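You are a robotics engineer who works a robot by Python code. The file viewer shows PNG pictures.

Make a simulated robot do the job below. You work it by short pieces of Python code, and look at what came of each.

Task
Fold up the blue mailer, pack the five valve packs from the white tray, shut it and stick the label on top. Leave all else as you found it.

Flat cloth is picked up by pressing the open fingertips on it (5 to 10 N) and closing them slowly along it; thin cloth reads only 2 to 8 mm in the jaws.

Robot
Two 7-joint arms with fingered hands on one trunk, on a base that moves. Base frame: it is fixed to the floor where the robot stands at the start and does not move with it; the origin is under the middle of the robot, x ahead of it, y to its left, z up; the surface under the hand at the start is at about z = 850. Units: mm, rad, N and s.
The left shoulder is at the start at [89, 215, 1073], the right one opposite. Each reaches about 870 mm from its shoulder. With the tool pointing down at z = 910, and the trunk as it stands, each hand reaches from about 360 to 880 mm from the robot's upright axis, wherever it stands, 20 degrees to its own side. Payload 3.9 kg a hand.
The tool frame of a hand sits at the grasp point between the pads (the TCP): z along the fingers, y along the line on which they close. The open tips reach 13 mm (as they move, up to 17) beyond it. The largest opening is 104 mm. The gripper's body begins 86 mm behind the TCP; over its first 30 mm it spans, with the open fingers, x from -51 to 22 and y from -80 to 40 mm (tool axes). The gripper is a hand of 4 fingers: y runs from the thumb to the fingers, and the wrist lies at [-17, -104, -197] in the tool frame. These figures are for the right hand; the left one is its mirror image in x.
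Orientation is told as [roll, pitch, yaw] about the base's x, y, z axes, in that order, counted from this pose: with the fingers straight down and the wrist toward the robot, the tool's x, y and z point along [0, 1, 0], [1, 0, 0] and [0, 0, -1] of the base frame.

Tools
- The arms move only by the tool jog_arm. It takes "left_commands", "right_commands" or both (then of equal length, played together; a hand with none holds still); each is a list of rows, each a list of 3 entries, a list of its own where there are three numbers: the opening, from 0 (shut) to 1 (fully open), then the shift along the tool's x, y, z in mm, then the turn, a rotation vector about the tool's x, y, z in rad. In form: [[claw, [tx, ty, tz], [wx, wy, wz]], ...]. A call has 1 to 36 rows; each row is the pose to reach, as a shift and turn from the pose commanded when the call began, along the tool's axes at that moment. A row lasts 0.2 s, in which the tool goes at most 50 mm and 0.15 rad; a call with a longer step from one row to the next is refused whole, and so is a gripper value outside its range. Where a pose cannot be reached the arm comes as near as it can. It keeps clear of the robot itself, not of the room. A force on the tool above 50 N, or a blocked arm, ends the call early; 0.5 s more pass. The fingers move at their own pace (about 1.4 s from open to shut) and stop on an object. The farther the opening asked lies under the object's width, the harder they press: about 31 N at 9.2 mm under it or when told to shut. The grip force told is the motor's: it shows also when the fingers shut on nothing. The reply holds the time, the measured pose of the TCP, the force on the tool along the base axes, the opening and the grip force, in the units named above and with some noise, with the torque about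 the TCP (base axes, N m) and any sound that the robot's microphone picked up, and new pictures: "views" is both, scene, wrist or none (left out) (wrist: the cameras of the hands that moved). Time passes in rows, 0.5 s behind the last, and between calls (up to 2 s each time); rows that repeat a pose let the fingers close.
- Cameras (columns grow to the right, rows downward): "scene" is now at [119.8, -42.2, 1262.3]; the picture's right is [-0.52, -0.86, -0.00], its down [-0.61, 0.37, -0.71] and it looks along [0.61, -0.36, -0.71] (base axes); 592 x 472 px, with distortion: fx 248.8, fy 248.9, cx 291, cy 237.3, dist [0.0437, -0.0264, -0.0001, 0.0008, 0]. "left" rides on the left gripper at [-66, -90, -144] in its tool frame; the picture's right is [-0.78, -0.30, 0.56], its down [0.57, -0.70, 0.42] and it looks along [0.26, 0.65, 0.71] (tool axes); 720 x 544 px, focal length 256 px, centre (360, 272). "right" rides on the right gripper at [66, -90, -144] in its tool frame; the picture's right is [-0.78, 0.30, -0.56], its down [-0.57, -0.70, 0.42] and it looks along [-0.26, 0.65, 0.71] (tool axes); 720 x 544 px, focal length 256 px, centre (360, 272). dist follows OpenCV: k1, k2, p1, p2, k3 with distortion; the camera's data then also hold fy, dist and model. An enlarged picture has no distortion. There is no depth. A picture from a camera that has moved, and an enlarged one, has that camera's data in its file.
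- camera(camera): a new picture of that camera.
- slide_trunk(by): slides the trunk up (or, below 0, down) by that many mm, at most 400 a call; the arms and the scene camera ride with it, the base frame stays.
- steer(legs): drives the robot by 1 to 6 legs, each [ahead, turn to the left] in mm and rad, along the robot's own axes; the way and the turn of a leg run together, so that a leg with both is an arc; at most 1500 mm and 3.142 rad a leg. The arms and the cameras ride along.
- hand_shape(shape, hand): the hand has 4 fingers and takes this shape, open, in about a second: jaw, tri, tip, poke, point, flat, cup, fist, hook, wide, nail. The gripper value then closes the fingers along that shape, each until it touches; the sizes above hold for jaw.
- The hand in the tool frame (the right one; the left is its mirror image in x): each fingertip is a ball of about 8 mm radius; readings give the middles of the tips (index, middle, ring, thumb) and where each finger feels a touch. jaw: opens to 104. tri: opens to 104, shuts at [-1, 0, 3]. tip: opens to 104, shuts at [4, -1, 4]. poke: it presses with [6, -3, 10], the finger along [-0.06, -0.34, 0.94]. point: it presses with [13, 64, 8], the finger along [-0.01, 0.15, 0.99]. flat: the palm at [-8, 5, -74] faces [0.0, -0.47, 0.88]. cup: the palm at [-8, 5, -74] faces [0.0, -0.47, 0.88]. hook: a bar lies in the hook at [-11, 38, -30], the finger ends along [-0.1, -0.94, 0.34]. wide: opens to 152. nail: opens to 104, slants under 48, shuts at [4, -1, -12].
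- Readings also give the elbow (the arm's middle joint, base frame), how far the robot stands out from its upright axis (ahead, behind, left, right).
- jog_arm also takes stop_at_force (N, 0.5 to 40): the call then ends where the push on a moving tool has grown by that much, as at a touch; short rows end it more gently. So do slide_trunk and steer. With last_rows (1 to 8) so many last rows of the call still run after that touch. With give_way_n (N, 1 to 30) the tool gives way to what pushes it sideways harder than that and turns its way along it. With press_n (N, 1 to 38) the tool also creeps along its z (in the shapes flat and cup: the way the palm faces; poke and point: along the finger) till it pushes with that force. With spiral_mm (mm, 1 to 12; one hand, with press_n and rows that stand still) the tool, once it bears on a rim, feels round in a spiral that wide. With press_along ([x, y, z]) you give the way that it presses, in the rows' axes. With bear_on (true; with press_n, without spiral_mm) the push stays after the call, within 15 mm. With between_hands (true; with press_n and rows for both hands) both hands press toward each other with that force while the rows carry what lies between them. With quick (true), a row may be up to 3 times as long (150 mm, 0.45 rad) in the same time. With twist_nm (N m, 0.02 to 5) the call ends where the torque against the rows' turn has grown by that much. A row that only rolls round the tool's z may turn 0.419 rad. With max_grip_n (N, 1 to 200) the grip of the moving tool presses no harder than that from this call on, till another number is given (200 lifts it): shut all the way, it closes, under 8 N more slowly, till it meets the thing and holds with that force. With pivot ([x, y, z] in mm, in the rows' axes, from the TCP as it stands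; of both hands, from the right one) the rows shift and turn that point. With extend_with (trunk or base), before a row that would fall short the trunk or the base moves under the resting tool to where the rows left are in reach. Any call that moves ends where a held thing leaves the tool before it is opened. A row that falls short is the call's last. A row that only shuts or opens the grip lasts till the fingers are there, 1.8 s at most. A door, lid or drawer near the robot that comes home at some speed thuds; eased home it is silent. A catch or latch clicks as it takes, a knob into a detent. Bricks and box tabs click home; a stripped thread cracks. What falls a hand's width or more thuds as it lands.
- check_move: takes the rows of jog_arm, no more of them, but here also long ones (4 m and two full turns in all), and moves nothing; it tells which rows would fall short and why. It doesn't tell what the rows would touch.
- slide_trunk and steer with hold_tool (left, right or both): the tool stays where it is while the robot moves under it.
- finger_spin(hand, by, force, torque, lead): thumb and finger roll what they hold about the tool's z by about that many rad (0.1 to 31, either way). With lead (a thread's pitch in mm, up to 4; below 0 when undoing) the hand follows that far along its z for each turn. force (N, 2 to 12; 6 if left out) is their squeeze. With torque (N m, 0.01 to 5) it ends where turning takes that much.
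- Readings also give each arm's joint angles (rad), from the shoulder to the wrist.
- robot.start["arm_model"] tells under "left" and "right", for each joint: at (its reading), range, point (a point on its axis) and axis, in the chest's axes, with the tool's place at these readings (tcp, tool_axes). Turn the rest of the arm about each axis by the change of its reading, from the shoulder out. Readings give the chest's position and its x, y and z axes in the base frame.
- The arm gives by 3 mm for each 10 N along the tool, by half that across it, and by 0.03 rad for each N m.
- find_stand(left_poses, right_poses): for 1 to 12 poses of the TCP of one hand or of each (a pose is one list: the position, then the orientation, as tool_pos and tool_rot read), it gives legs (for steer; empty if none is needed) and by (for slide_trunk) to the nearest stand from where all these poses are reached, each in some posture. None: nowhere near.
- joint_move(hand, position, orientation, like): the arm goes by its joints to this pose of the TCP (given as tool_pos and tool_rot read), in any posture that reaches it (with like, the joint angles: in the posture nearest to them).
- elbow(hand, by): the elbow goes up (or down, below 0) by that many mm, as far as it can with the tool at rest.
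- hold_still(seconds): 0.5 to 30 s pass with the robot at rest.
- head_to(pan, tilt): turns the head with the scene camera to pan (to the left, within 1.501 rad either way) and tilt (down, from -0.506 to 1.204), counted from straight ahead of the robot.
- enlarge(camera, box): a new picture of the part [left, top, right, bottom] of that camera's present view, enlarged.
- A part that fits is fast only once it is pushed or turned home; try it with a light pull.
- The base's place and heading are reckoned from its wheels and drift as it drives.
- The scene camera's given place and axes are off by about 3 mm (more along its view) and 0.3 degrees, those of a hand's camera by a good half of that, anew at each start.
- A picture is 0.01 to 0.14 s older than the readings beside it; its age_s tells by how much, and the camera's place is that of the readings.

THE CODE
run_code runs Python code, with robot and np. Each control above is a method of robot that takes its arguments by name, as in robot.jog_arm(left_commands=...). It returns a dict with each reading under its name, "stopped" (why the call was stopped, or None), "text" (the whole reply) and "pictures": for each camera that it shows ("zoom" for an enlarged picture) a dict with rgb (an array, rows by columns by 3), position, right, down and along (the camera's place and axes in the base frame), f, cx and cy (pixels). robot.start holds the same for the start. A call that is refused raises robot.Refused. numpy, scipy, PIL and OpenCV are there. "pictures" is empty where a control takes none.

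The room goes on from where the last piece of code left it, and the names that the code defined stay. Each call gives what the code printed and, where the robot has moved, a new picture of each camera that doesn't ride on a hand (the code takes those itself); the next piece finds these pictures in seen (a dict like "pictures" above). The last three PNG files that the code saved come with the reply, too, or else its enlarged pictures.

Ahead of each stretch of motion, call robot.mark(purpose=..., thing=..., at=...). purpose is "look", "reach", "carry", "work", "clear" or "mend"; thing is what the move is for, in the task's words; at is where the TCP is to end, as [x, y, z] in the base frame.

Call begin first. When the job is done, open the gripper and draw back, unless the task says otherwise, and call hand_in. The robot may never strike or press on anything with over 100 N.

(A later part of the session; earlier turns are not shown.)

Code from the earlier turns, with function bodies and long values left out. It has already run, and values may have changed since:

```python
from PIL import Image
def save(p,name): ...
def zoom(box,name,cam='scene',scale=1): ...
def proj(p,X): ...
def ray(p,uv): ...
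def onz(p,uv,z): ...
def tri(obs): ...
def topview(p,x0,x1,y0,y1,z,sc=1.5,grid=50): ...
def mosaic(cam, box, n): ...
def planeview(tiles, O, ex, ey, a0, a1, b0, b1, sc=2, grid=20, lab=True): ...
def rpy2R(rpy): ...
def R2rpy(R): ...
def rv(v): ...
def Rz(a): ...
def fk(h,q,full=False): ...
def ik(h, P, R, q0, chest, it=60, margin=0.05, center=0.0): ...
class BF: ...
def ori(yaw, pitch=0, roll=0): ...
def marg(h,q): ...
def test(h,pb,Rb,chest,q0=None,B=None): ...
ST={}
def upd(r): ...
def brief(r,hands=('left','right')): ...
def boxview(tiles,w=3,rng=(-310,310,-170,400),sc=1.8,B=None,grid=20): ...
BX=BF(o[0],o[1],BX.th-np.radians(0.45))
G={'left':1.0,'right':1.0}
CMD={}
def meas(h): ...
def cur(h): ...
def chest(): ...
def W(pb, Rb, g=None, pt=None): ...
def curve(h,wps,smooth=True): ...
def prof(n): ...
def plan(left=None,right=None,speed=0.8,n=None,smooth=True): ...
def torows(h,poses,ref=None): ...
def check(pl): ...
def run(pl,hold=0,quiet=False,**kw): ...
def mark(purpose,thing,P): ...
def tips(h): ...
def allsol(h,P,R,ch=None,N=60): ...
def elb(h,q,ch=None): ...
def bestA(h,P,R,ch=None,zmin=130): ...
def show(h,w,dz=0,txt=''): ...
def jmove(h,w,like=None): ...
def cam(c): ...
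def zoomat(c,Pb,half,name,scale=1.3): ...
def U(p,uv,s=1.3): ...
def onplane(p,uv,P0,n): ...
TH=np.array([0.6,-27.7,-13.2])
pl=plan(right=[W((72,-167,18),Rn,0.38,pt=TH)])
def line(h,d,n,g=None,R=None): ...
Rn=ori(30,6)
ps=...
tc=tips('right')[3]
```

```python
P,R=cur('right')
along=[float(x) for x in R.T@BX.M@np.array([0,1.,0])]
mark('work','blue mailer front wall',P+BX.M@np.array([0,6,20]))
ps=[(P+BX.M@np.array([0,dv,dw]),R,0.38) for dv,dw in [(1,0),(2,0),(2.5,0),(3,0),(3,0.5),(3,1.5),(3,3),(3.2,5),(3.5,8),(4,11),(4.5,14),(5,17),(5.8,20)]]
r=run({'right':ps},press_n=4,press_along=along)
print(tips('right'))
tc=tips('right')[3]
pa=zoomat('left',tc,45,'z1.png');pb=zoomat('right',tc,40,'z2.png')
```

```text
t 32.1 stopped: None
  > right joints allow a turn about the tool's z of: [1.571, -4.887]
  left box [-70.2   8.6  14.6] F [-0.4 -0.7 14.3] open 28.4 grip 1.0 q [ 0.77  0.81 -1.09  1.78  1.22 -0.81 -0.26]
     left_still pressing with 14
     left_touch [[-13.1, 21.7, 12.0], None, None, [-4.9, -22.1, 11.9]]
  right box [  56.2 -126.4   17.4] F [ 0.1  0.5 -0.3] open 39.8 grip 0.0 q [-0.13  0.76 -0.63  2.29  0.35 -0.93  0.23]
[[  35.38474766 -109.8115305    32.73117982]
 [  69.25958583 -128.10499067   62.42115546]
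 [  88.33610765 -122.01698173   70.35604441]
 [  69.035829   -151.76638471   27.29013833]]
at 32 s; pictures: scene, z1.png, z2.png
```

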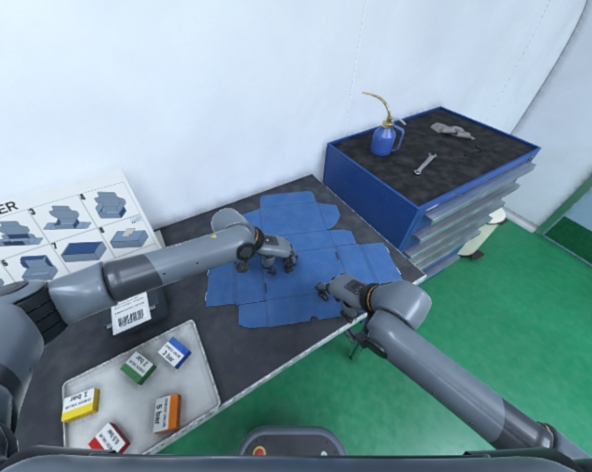

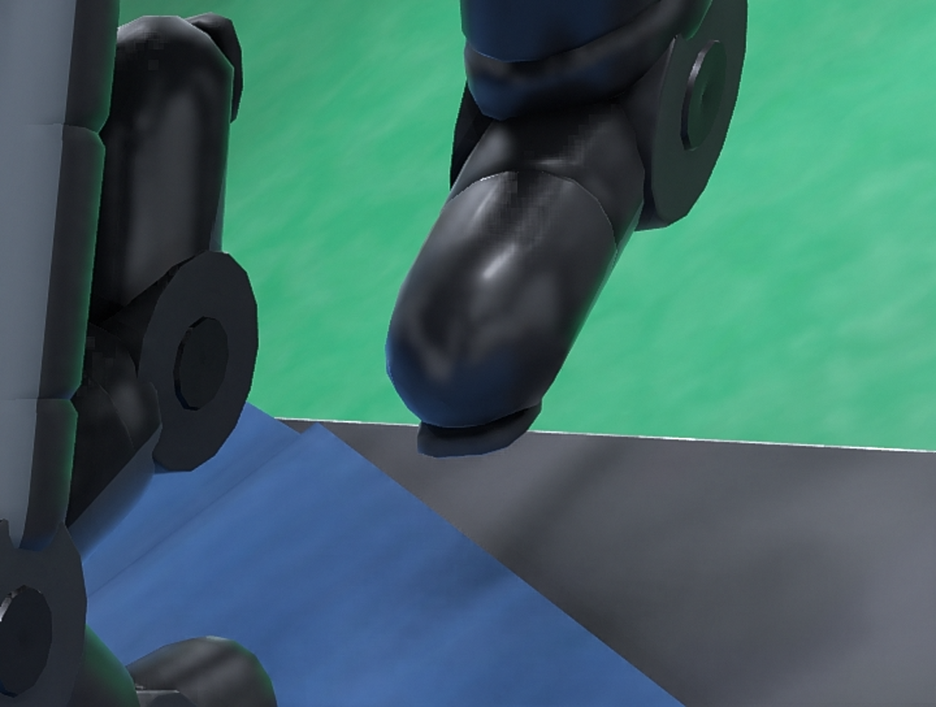

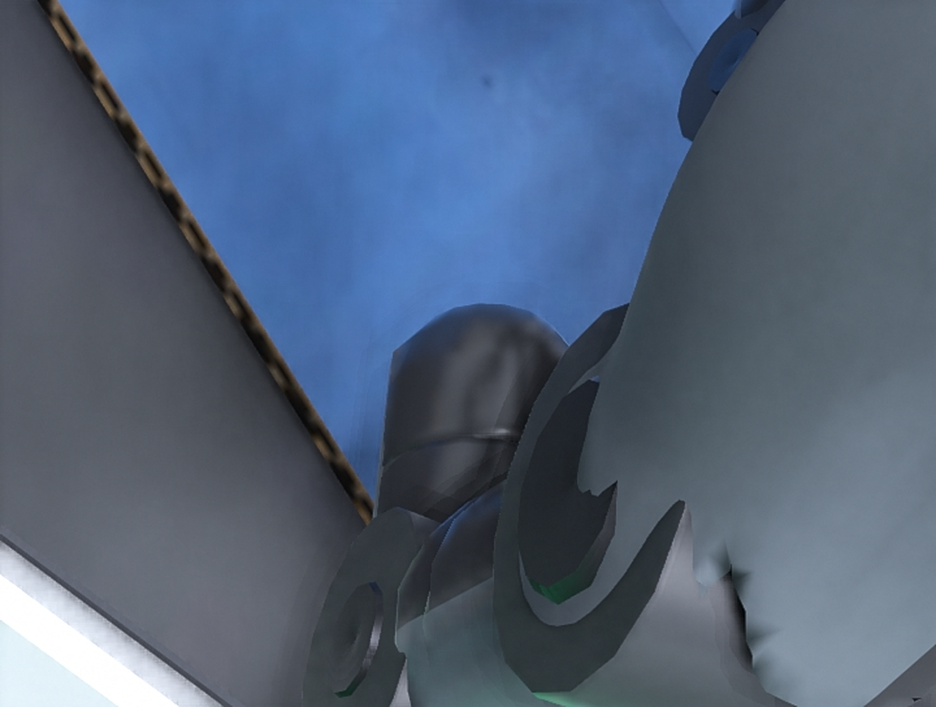

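```python
print(ST['right_fingertips'],r['text'][-600:])
TRr=mosaic('right',[0,100,480,544],(2,2))
Image.fromarray(boxview(TRr,3.3,(-120,220,-200,-40),4,grid=10)).save('t0.png')
TL=mosaic('left',[300,0,720,544],(2,3))
Image.fromarray(boxview(TL,3.3,(-120,220,-200,-40),4,grid=10)).save('t1.png')
```

```text
[[9.8, 26.2, -12.6], [-10.6, -3.1, -45.6], [-30.2, -6.4, -53.9], [1.4, -27.2, -12.9]] _finger_force: 0.0
right_shape: nail
right_fingertips: [[9.8, 26.2, -12.6], [-10.6, -3.1, -45.6], [-30.2, -6.4, -53.9], [1.4, -27.2, -12.9]]
right_joint angles: [-0.134, 0.757, -0.627, 2.292, 0.346, -0.93, 0.227]
right_elbow: [-75.4, -424.1, 1034.0]
right joints allow a turn about the tool's z of: [1.571, -4.887]
trunk travel left (down, up): [-711.0, 229.0]
robot x, y, heading: [68.8, -40.8, -0.501]
stands out: [597.0, 243.0, 458.0, 486.0]
chest position: [68.0, -36.8, 1258.5]
chest axes: [[0.8788, -0.4772, 0.0013], [0.4772, 0.8788, 0.0002], [-0.0013, 0.0005, 1.0]]
head pan, tilt: [0.0, 0.85]
at 32 s; pictures: t0.png, t1.png
```

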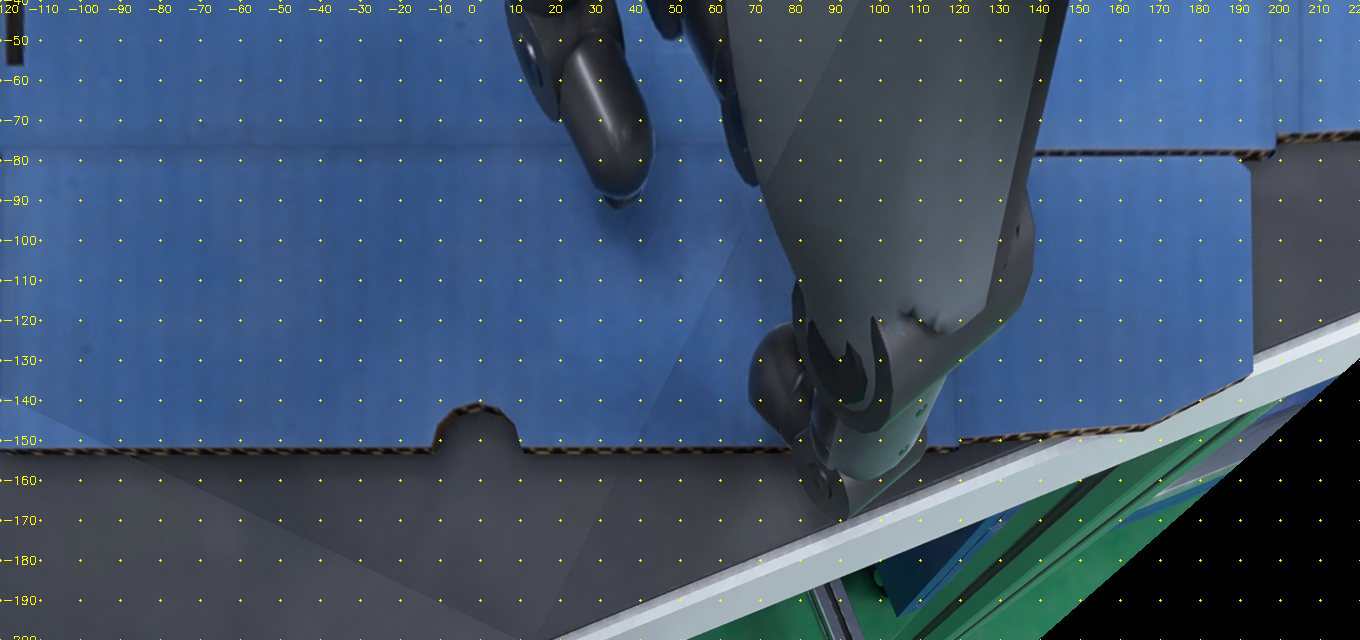

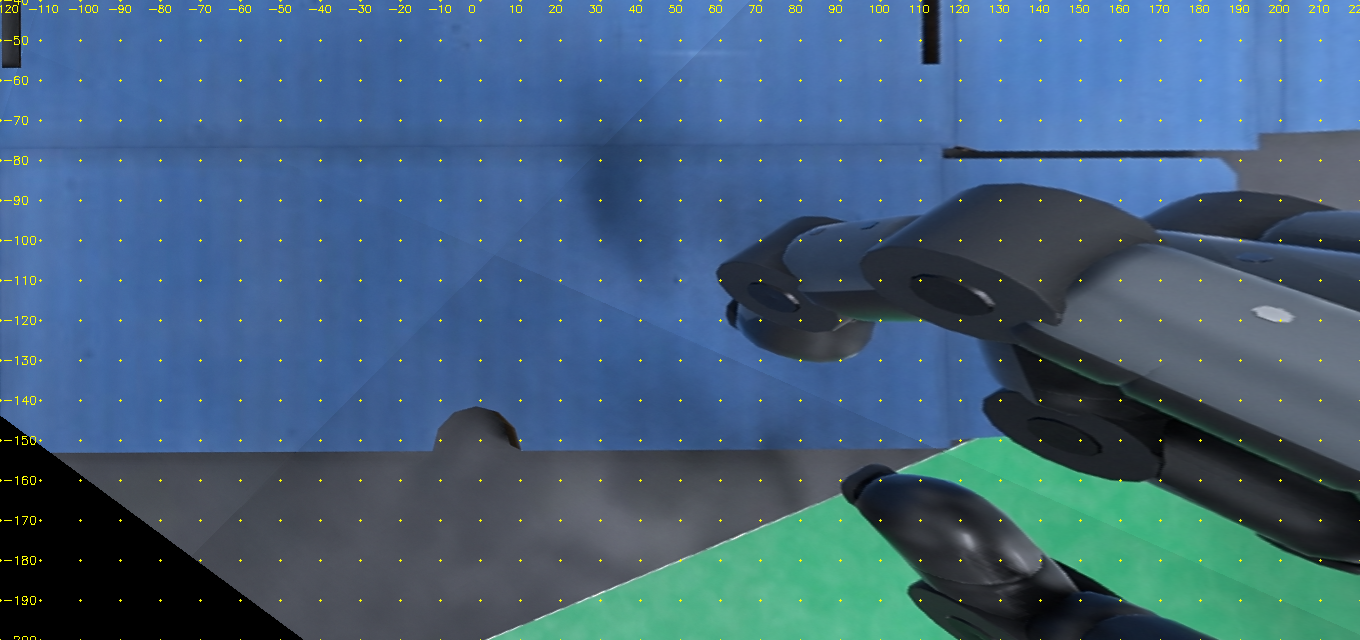

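```python
P,R=meas('left')
mark('work','blue mailer (slide it over the table edge)',P+BX.M@np.array([0,-35,0]))
fr=prof(7)[0]
rows=[[0.3,[float(x) for x in R.T@BX.M@np.array([0,-35*f,0])],[0,0,0]] for f in fr]
r=upd(robot.jog_arm(left_commands=rows,press_n=14,bear_on=True));CMD['left']=None;brief(r)
TRr=mosaic('right',[0,0,480,544],(2,2))
Image.fromarray(boxview(TRr,3.3,(-140,300,-220,100),2.8,grid=20)).save('t0.png')
TL=mosaic('left',[300,0,720,544],(2,3))
Image.fromarray(boxview(TL,3.3,(-140,300,-220,100),2.8,grid=20)).save('t1.png')
```

```text
t 33.9 stopped: None
  > left joints allow a turn about the tool's z of: [3.142, -2.443]
  left box [-70.1 -22.2  14.9] F [ 0.5  6.9 13.9] open 28.9 grip 0.9 q [ 0.71  0.85 -1.1   1.9   1.1  -0.81 -0.17]
     left_still pressing with 14
     left_touch [[-13.0, 22.1, 12.3], None, None, [-2.1, -24.6, 12.1]]
  right box [  57.2 -126.4   17.9] F [ 1.   0.2 -0.2] open 40.2 grip 0.0 q [-0.13  0.76 -0.62  2.29  0.35 -0.93  0.22]
at 34 s; pictures: scene, t0.png, t1.png
```

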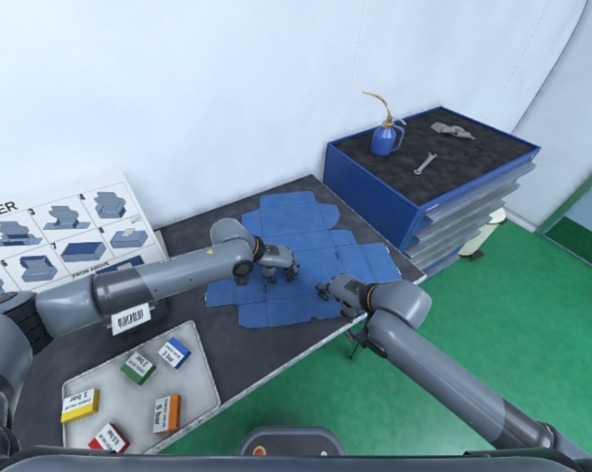

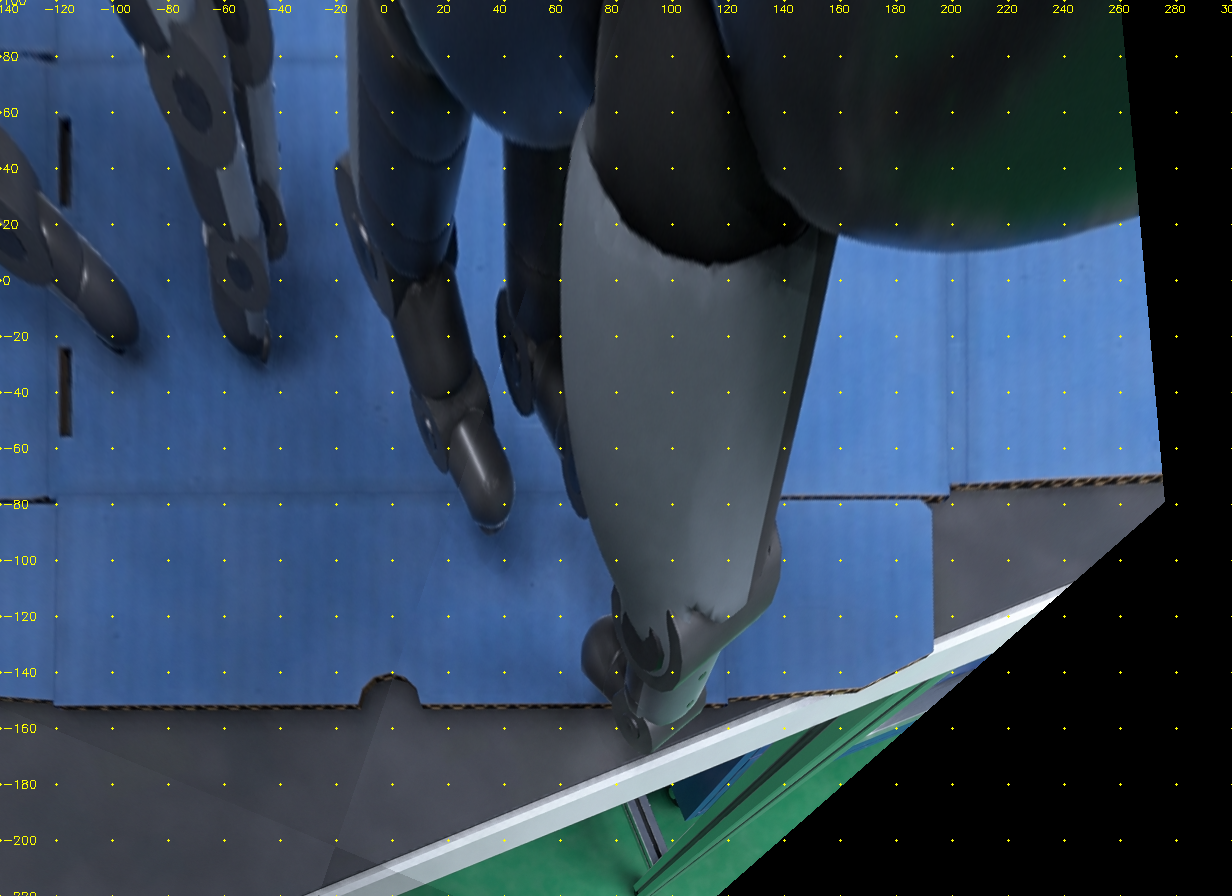

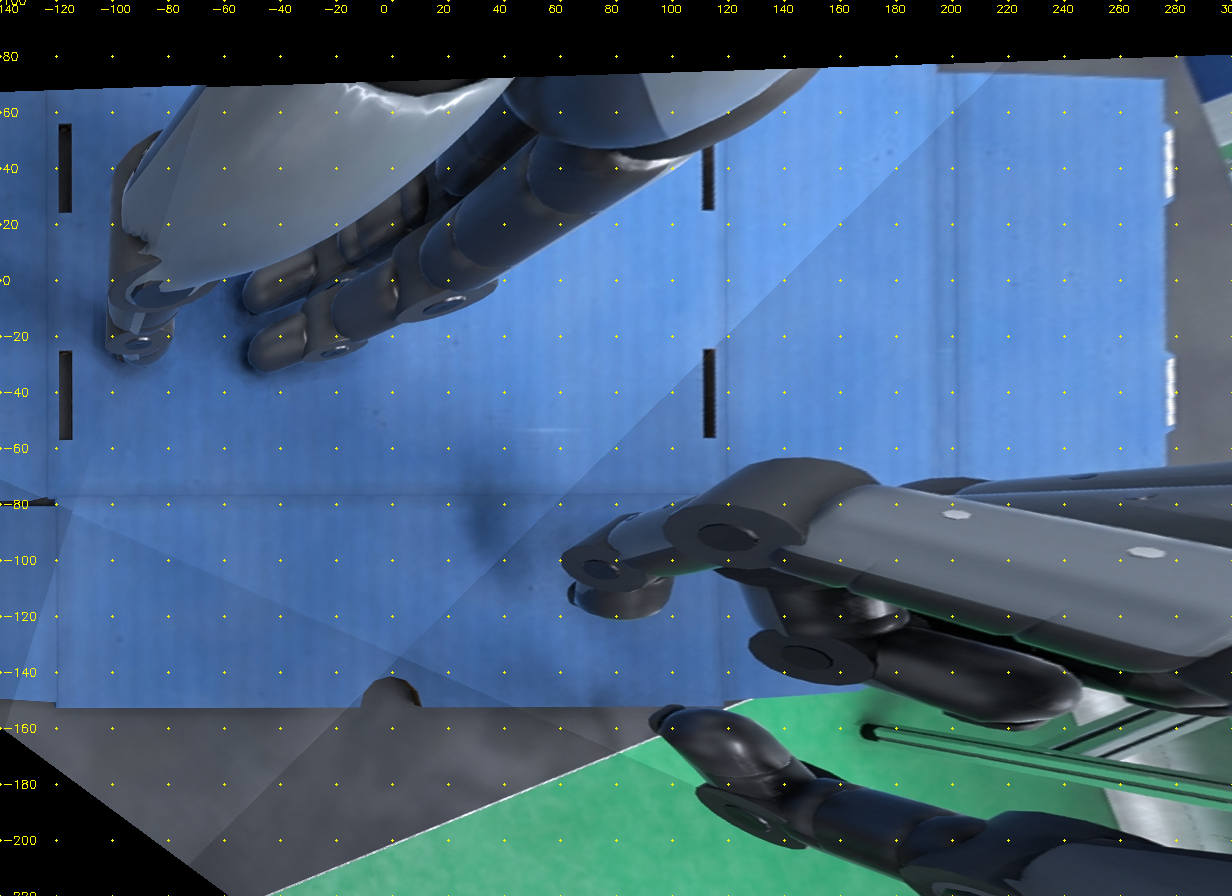

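```python
Rn=ori(32,27)
wps=[W((120,-176,22),ori(32,18),0.38,pt=TH),W((164,-168,-4),Rn,pt=TH),W((163,-158,-10),Rn,pt=TH)]
pl=plan(right=wps,speed=0.6)
pl['right']+=[W(p,Rn,0.38,pt=TH) for p in [(162,-154.5,-10),(161,-152.3,-9.5),(161,-152.2,-6),(160,-152.2,-2.5),(159.5,-152,1)]]
check(pl)
mark('reach','blue mailer front wall',pl['right'][-1][0])
r=run(pl,hold=2)
print(tips('right'))
tc=tips('right')[3]
pa=zoomat('left',tc,70,'z1.png');pb=zoomat('right',tc,60,'z2.png')
```

```text
rows [12]
every row is in reach
right fingertips at the last pose, as now bent (base frame): [[374.0, -407.0, 874.0], [338.0, -436.0, 891.0], [335.0, -456.0, 896.0], [328.0, -426.0, 850.0]]
t 37.5 stopped: None
  > right joints allow a turn about the tool's z of: [0.873, -4.887]
  left box [-69.7 -23.1  16.4] F [ 0.1  4.4 15. ] open 28.8 grip 1.4 q [ 0.71  0.85 -1.1   1.91  1.1  -0.81 -0.17]
     left_mean force [4.93, -2.12, 14.6]
     left_still pressing with 14
     left_touch [[-12.8, 21.7, 12.6], None, None, [-3.0, -25.1, 12.9]]
  right box [ 142.8 -124.6    2.1] F [ 0.6  0.4 -0.2] open 39.5 grip 0.1 q [-0.33  1.08 -0.51  2.16  0.7  -0.12 -0.03]
     right_mean force [-0.43, -0.03, -0.5]
     right_touch [None, None, None, [-2.9, -22.4, -11.9]]
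[[ 124.99149816 -114.9166585    25.14680031]
 [ 163.91845787 -139.08476539   41.40239679]
 [ 184.06738855 -134.44797685   47.44067342]
 [ 158.73422261 -151.95274105   -0.77803596]]
at 37 s; pictures: scene, z1.png, z2.png
```

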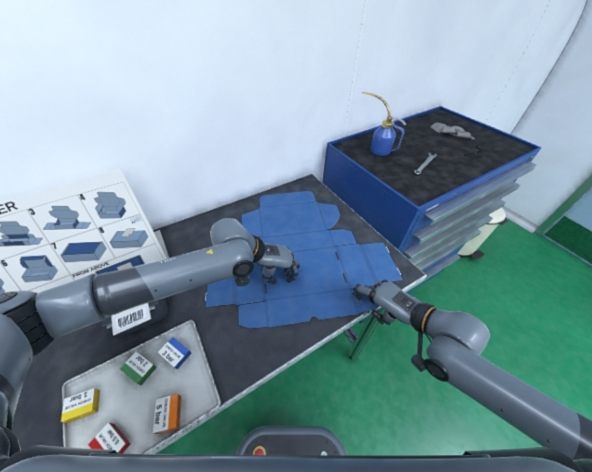

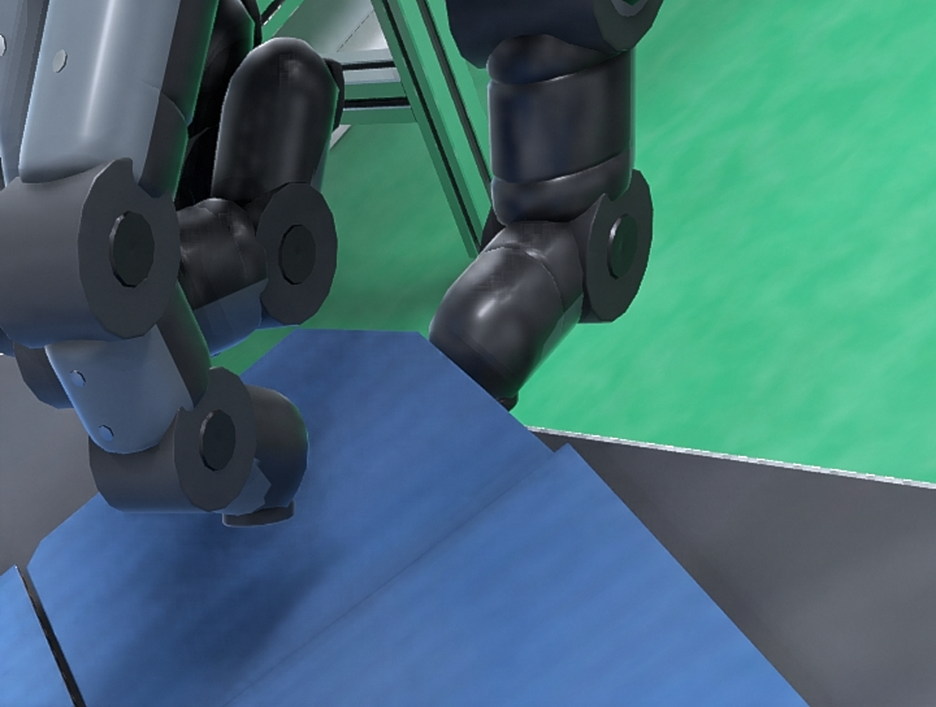

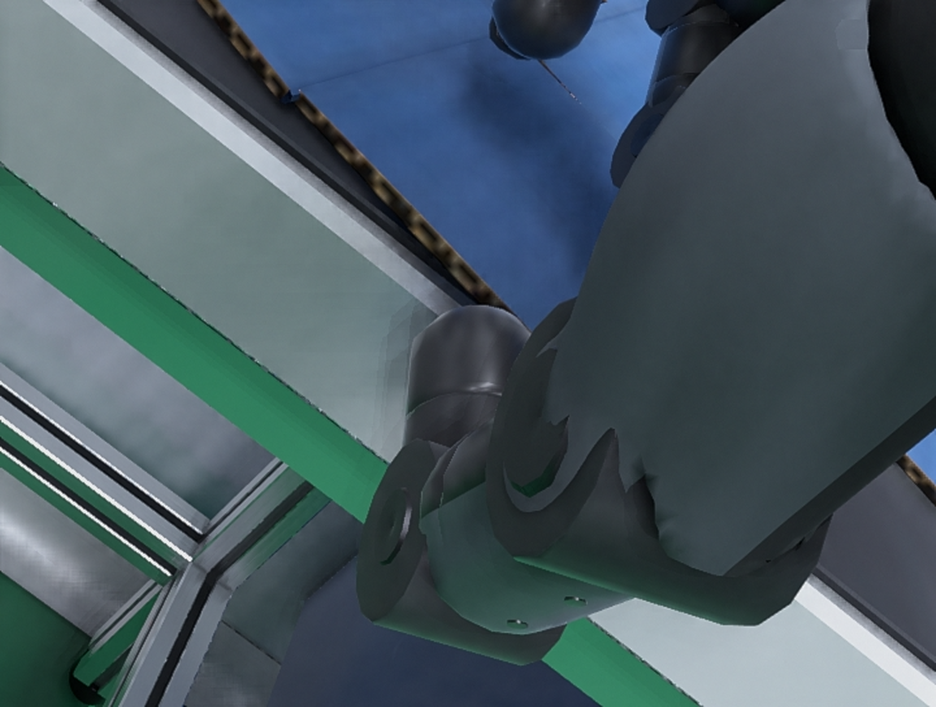

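```python
ps=[W(p,Rn,0.38,pt=TH) for p in [(158,-151.5,2.5),(155.5,-151,5.5),(152,-150.3,8.5),(147,-149,10.5),(141,-147.5,11.5),(134,-146,12.5),(126,-144.5,13.5),(118,-143,15),(111,-141.5,16.5),(106,-140.5,18)]]
mark('work','blue mailer front wall',ps[-1][0])
r=run({'right':ps},hold=3,stop_at_force=9)
print(tips('right'))
tc=tips('right')[3]
pa=zoomat('left',tc,90,'z1.png');pb=zoomat('right',tc,80,'z2.png')
```

```text
t 40.5 stopped: stopped in row 10 (right hand): the force on the tool changed by as much as was asked; the commanded pose now lies on the row's line, as far along as the tool got
  > right joints allow a turn about the tool's z of: [0.873, -0.349]
  > stopped in row 10 (right hand): the force on the tool changed by as much as was asked; the commanded pose now lies on the row's line, as far along as the tool got
  left box [-70.6 -24.4  16.7] F [-1.9  5.  14.7] open 29.0 grip 0.7 q [ 0.72  0.85 -1.1   1.91  1.1  -0.81 -0.17]
     left_still pressing with 14
     left_touch [[-13.1, 21.2, 13.6], None, None, [-0.8, -25.7, 13.3]]
  right box [ 103.5 -119.6   13.6] F [ 1.7 -1.7 -2.8] open 40.3 grip 0.1 q [-0.33  0.93 -0.5   2.22  0.58 -0.28 -0.01]
     right_touch [None, None, None, [-2.5, -22.8, -8.1]]
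[[  85.89421146 -109.61169272   36.64542954]
 [ 124.91701475 -133.60255924   52.93374273]
 [ 145.11022256 -128.90518405   58.77403596]
 [ 118.62430838 -148.12999144   13.60022572]]
at 40 s; pictures: scene, z1.png, z2.png
```

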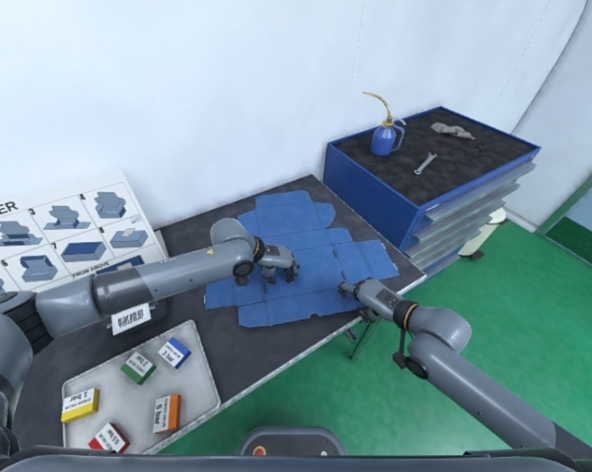

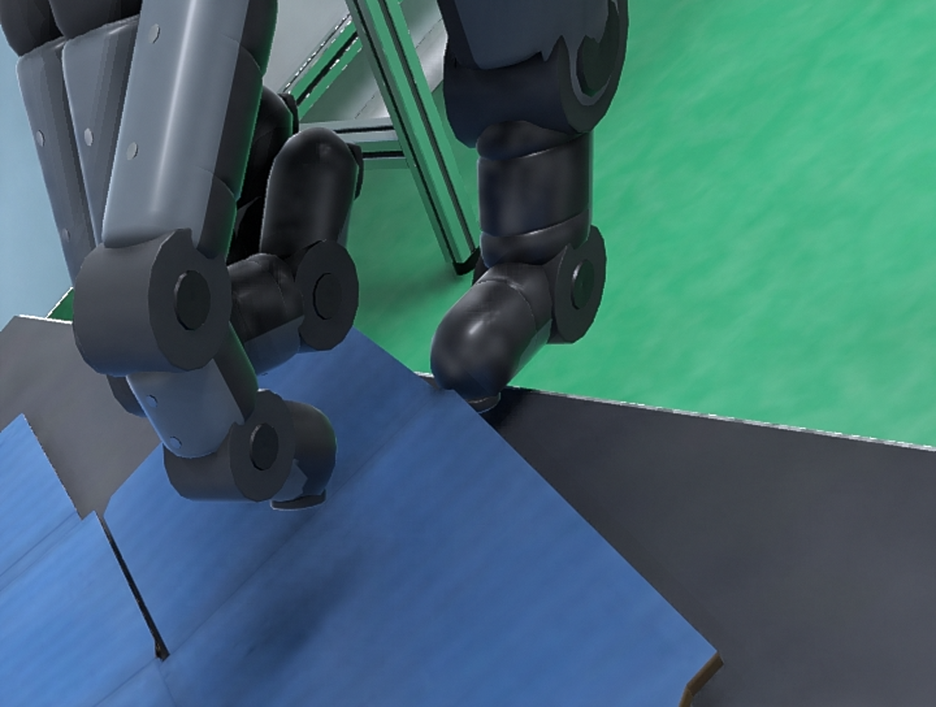

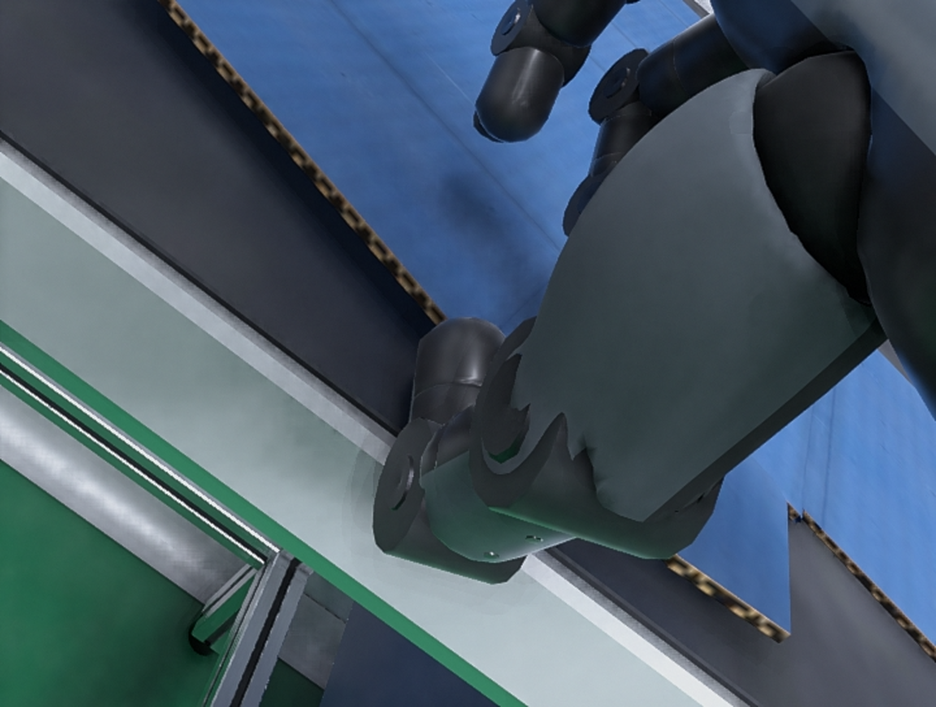

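```python
TRr=mosaic('right',[0,0,480,544],(2,2))
Image.fromarray(boxview(TRr,3.3,(-140,300,-200,160),2.8,grid=20)).save('t0.png')
TL=mosaic('left',[300,0,720,544],(2,3))
Image.fromarray(boxview(TL,3.3,(-140,300,-200,160),2.8,grid=20)).save('t1.png')
TS=mosaic('scene',[190,175,420,340],(2,2))
Image.fromarray(boxview(TS,3.3,(-310,310,-200,420),2,grid=20)).save('t2.png')
print(BX.inv(TRr[0]['position']),BX.inv(TL[0]['position']),BX.inv(TS[0]['position']))
```

```text
[ 124.28193676 -278.56589669  101.8       ] [-148.93622127 -106.45997546  158.4       ] [ -97.2564216  -402.70422993  618.4       ]
at 40 s; pictures: t0.png, t1.png, t2.png
```

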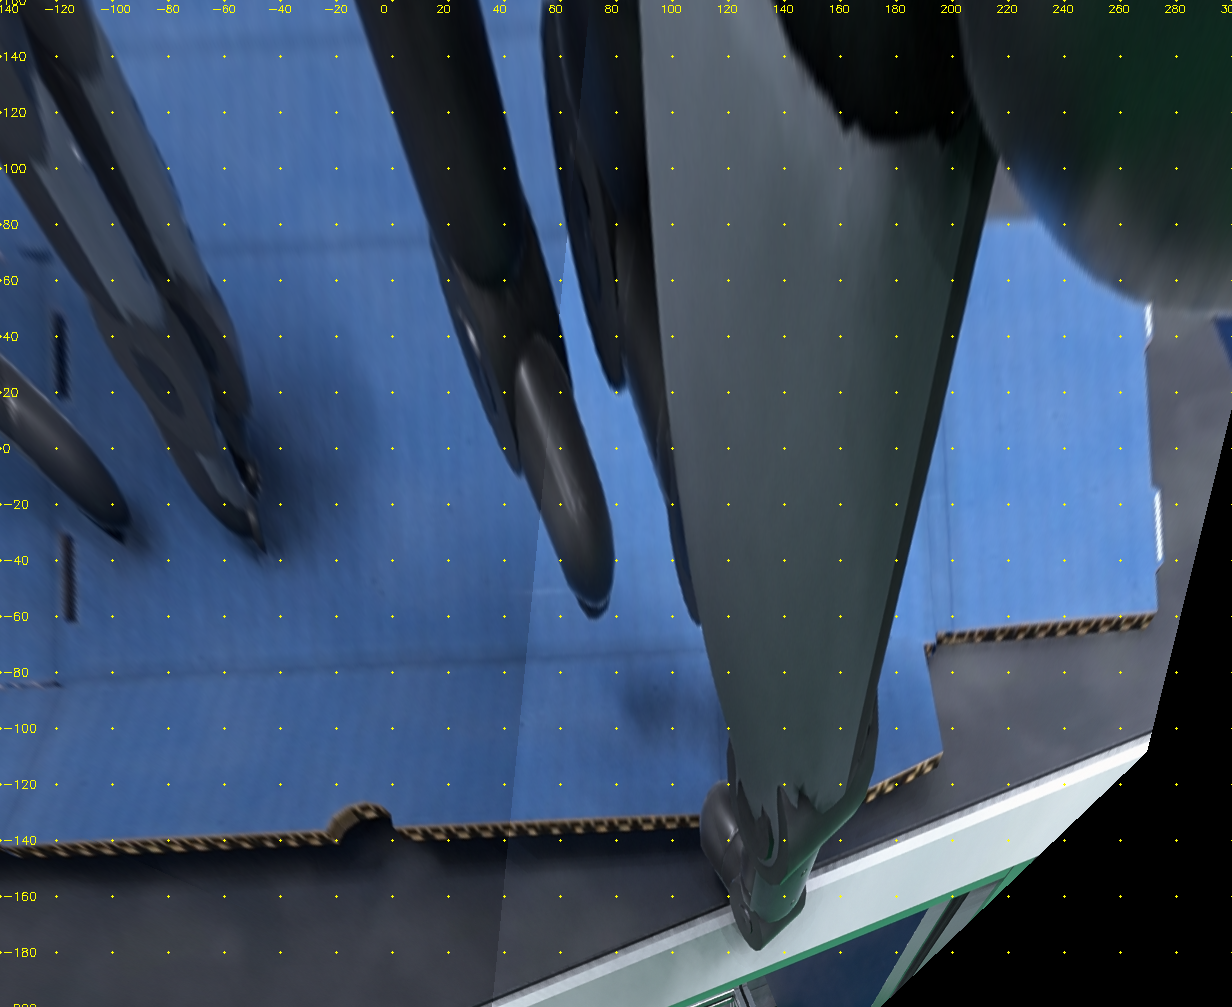

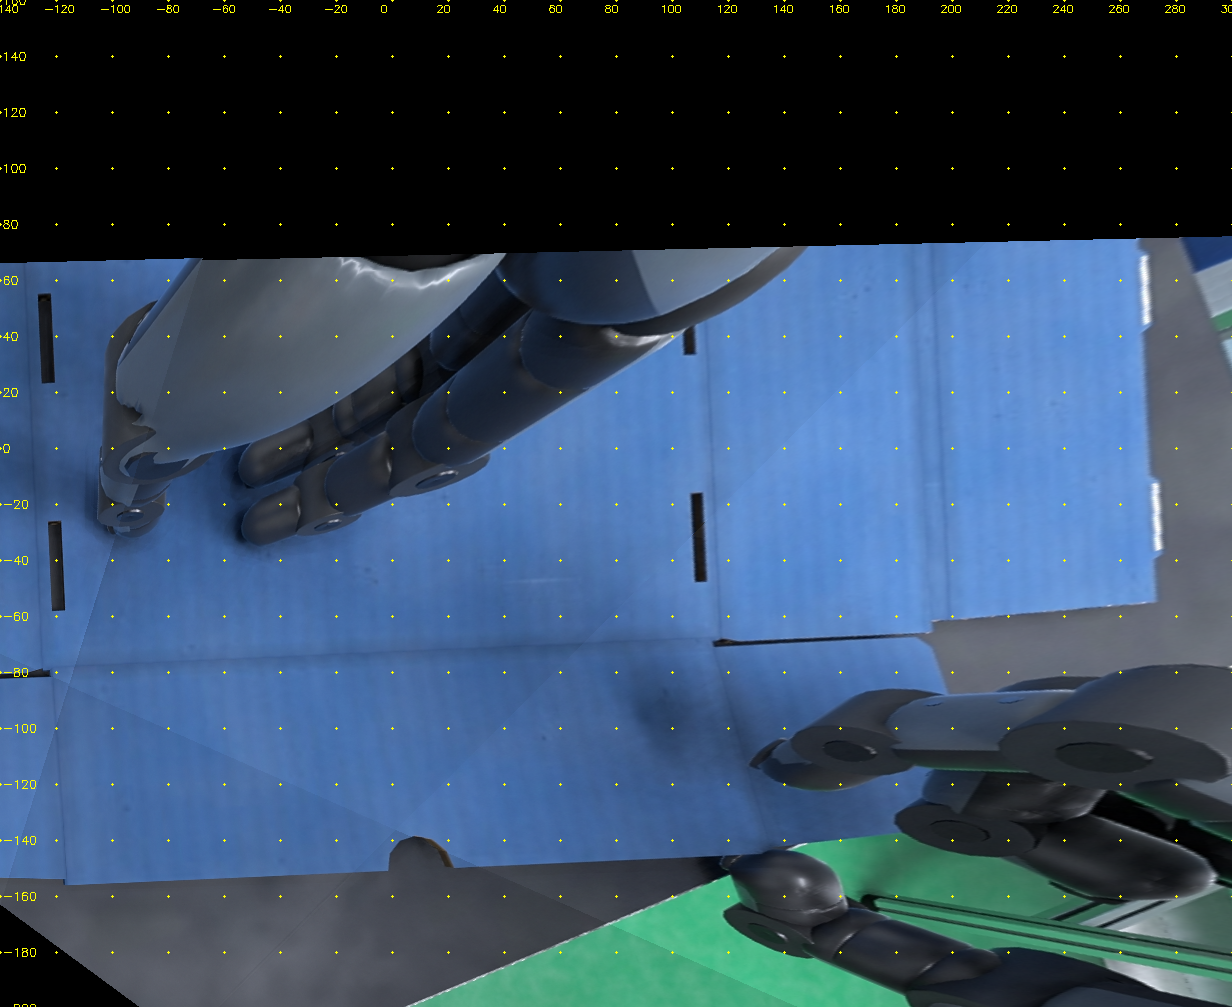

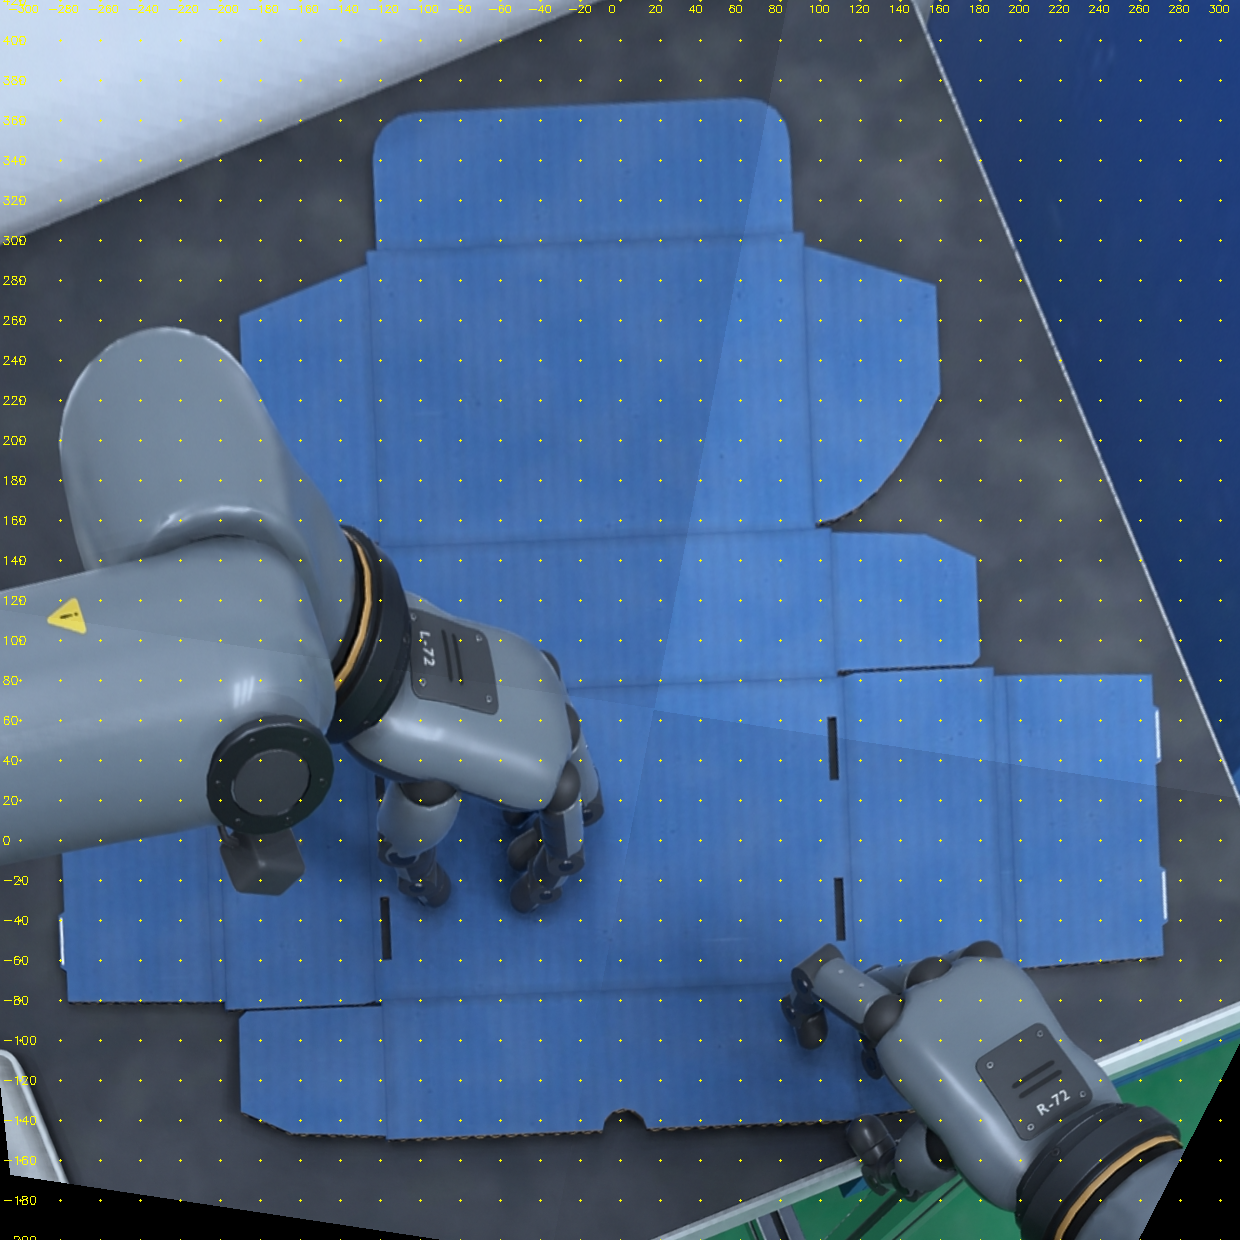

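```python
def rebox(du,dv,dth):
    global BX
    o=BX.p([du,dv,0]);BX=BF(o[0],o[1],BX.th+np.radians(dth));print('BX',BX.O,np.degrees(BX.th))
rebox(-5,3.5,2.45)
P,R=meas('right')
def arcd(t,t0=6,r=76):
    t,t0=np.radians([t,t0]);return np.array([0,r*(np.cos(t0)-np.cos(t)),r*(np.sin(t)-np.sin(t0))])
P00=P.copy();R00=R.copy()
def fw(t,pre,du=0):
    a=np.radians(t);return (P00+BX.M@(arcd(t)+pre*np.array([0,np.cos(a),-np.sin(a)])+[du,0,0]),R00,0.38)
ps=[fw(t,pre) for t,pre in [(7,1.0),(9,1.8),(12,2),(16,2),(20,2),(25,2),(30,2),(35,2),(40,2),(45,2),(49,2),(52,2)]]
mark('work','blue mailer front wall',ps[-1][0])
r=run({'right':ps},hold=3)
print(tips('right'))
tc=tips('right')[3]
pa=zoomat('left',tc,110,'z1.png');pb=zoomat('right',tc,80,'z2.png')
```

```text
BX [ 530.95032246 -324.21705503  850.        ] -17.5
t 43.6 stopped: None
  > right joints allow a turn about the tool's z of: [1.047, -0.349]
  left box [-66.7 -25.1  17.2] F [-0.9  4.6 12.7] open 29.0 grip 0.4 q [ 0.71  0.85 -1.1   1.91  1.1  -0.81 -0.17]
     left_mean force [4.98, -0.33, 13.58]
     left_still pressing with 14
     left_touch [[-13.4, 20.3, 12.4], None, None, [-2.5, -27.8, 13.3]]
  right box [104.9 -96.3  62.9] F [ 3.3 -2.3 -3. ] open 39.5 grip 0.0 q [-0.23  0.96 -0.45  2.27  0.62 -0.39  0.07]
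     right_mean force [-3.57, -2.46, -2.99]
     right_touch [None, None, None, [-4.2, -21.1, -6.7]]
[[  87.72388533  -85.76293025   86.06054638]
 [ 125.87042364 -111.29440258  102.08039453]
 [ 146.24001311 -107.38955391  107.89176114]
 [ 119.99507235 -122.95288969   61.19898157]]
at 44 s; pictures: scene, z1.png, z2.png
```

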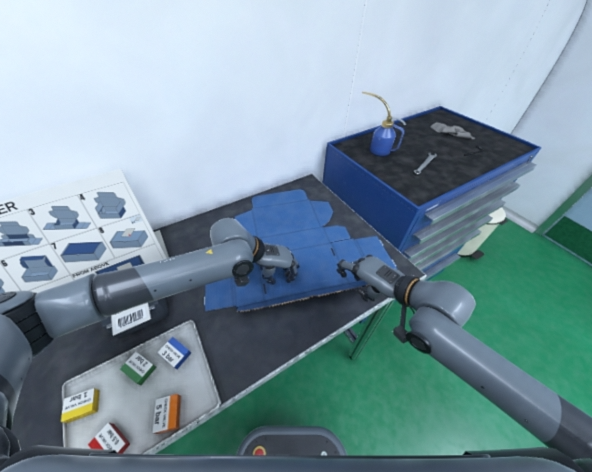

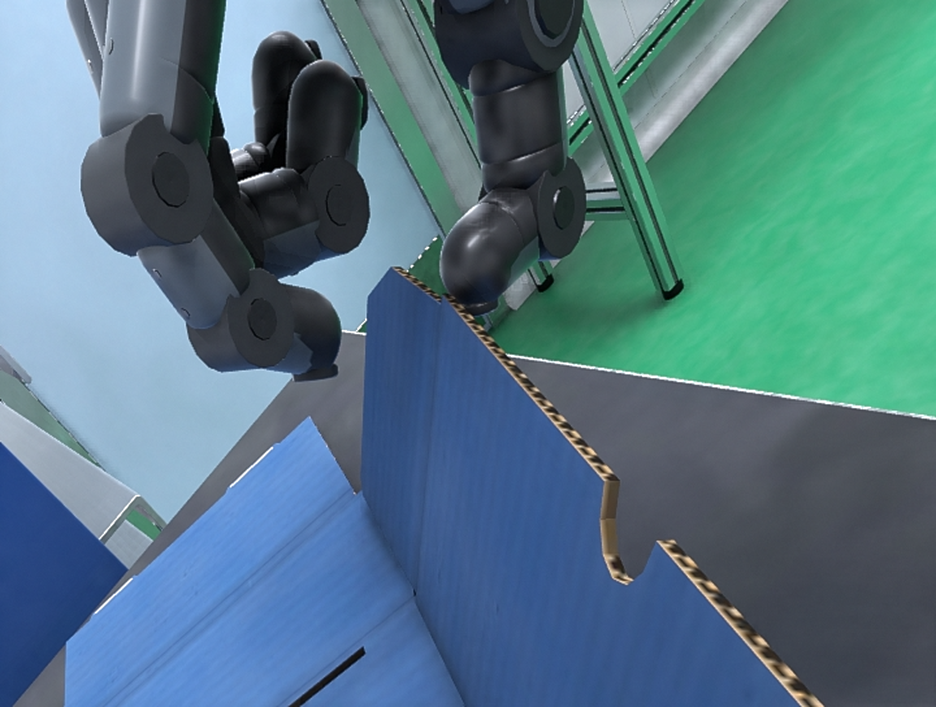

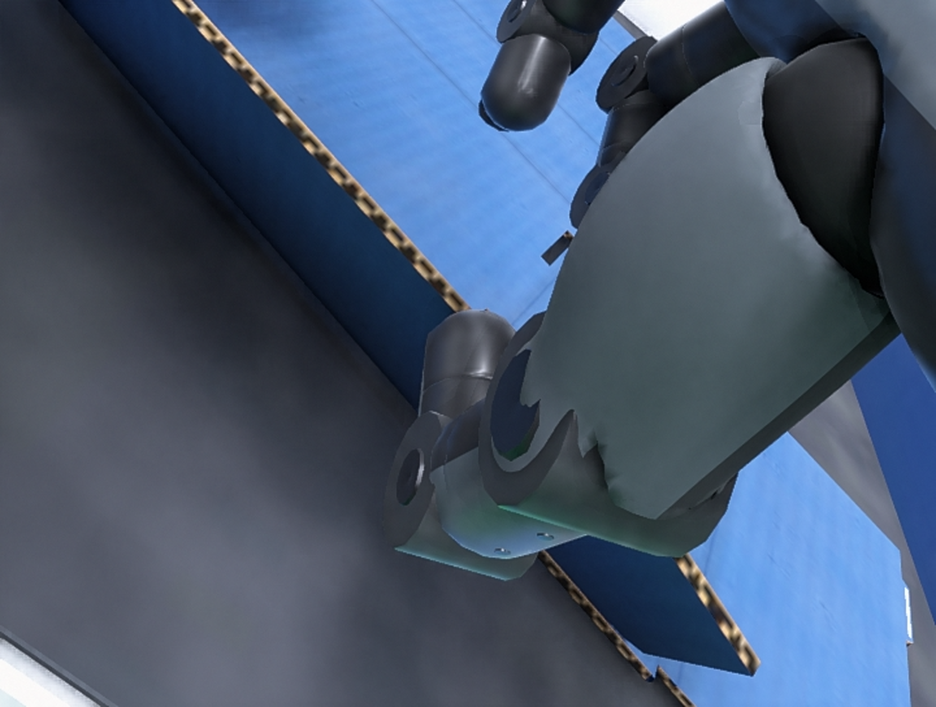

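```python
def cut(p,uv,axis,val,s=1.3):
    X=onplane(*U(p,uv,s),BX.p(np.eye(3)[axis]*val),BX.M[:,axis]);return np.round(BX.inv(X),1)
print('crease end',cut(pa,(414,596),2,3.3),'slot',cut(pa,(363,650),2,3.3),'flap corner',cut(pa,(311,417),2,3.3))
print('corner',cut(pa,(445,297),0,118.5),'notch',cut(pa,(607,478),0,10.5),cut(pa,(657,543),0,-10.5))
print('thumb by left cam',cut(pa,(476,258),0,120), 'tri',BX.inv(tri([U(pa,(476,258)),U(pb,(467,352))])[0]))
print('idx tri',BX.inv(tri([U(pa,(312,335)),U(pb,(520,97))])[0]),tips('right')[0])
```

```text
crease end [122.7 -68.4   3.3] slot [116.3 -47.7   3.3] flap corner [281.6 -57.7   3.3]
corner [ 118.5 -115.6   61.8] notch [  10.5 -119.    62.6] [ -10.5 -119.2   61.1]
thumb by left cam [ 120.  -125.6   63. ] tri [ 119.21630338 -125.52370182   63.23573183]
idx tri [ 88.82310898 -87.40341077  85.82320809] [ 87.72388533 -85.76293025  86.06054638]
at 44 s; pictures: none, as the robot has not moved
```

```python
rebox(1.5,2.5,2.3)
print(tips('right')[3],tips('left'))
Rn=ori(28,27)
plR=plan(right=[W((116,-146,50),Rn,0.38,pt=TH),W((100,-154,44),Rn,0.38,pt=TH),W((82,-154,42),Rn,0.38,pt=TH)],n=10)
PL,RL=meas('left')
plL=plan(left=[(PL+[0,0,8],RL,0.36),W((-50,5,26),ori(-88,1.5),0.9),W((-47,10,20),ori(-88,1.5),1.0)],n=8)
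plL['left']=[(PL,RL,0.3)]*2+plL['left']
pl={**plL,**plR};check(pl)
mark('mend','blue mailer (firmer hold on its base)',pl['left'][-1][0])
r=run(pl,hold=1)
def press(h,n,d=4,rows=5,**kw):
    P,R=meas(h);dn=R.T@np.array([0,0,-1.])
    a=dict(press_n=n,bear_on=True);a.update(kw)
    if dn[2]<0.995: a['press_along']=[float(x) for x in dn]
    r=upd(robot.jog_arm(**{h+'_commands':[[G[h],[float(x) for x in dn*d*min(1,(k+1)/2)],[0,0,0]] for k in range(rows)]},**a));CMD[h]=None;brief(r);return r
r=press('left',20,d=5)
print(tips('left'))
pa=zoomat('left',(60,-90,30),140,'z1.png')
TS=mosaic('scene',[190,175,420,340],(2,2))
Image.fromarray(boxview(TS,3.3,(-310,310,-200,420),2,grid=20)).save('t2.png')
```

```text
BX [ 532.88355614 -326.39939496  850.        ] -15.2
[ 113.3649628  -130.10724389   61.19898157] [[-48.07295604 -31.87962699  13.41474579]
 [-47.12899212 -11.20996353  13.47755336]
 [-49.20850999   8.24081687  17.0106465 ]
 [-92.56318218 -25.16772427  14.28085198]]
rows [10, 10]
every row is in reach
left fingertips at the last pose, as now bent (base frame): [[539.0, -300.0, 856.0], [558.0, -306.0, 856.0], [577.0, -311.0, 860.0], [559.0, -259.0, 856.0]]
right fingertips at the last pose, as now bent (base frame): [[409.0, -346.0, 917.0], [373.0, -376.0, 934.0], [371.0, -396.0, 939.0], [364.0, -367.0, 893.0]]
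t 46.3 stopped: None
  > left joints allow a turn about the tool's z of: [2.793, -2.618]
  > right joints allow a turn about the tool's z of: [0.698, -0.349]
  left box [-49.6   7.6  13.8] F [-2.2 -0.5  6.2] open 103.1 grip 0.1 q [ 0.79  0.76 -1.09  1.72  1.28 -0.81 -0.35]
     left_touch [None, [14.0, 62.6, 11.4], None, [1.1, -63.9, 8.2]]
  right box [  67.  -124.2   42.5] F [-0.4 -0.7 -0.9] open 40.6 grip 0.0 q [-0.31  0.87 -0.5   2.28  0.51 -0.38  0.03]
t 47.8 stopped: None
  > left joints allow a turn about the tool's z of: [2.618, -2.618]
  left box [-49.    8.2  12.2] F [-3.6 -0.4 20.7] open 97.3 grip 0.1 q [ 0.79  0.75 -1.09  1.71  1.28 -0.8  -0.36]
     left_mean force [0.08, 4.13, 20.51]
     left_still pressing with 20
     left_touch [None, [12.3, 66.3, 11.1], None, [0.4, -62.8, 5.6]]
  right box [  66.8 -127.2   44.9] F [ 0.2 -0.6 -0.3] open 40.6 grip 0.0 q [-0.31  0.87 -0.5   2.29  0.51 -0.38  0.03]
     right_mean force [-0.19, 0.13, 0.13]
[[  10.58412311   -1.38026048   11.45571897]
 [  12.99452334   21.34494217   11.86208747]
 [   9.16660551   46.10462848   13.33347428]
 [-111.83697356    5.2557431     9.70684821]]
at 49 s; pictures: scene, z1.png, t2.png
```

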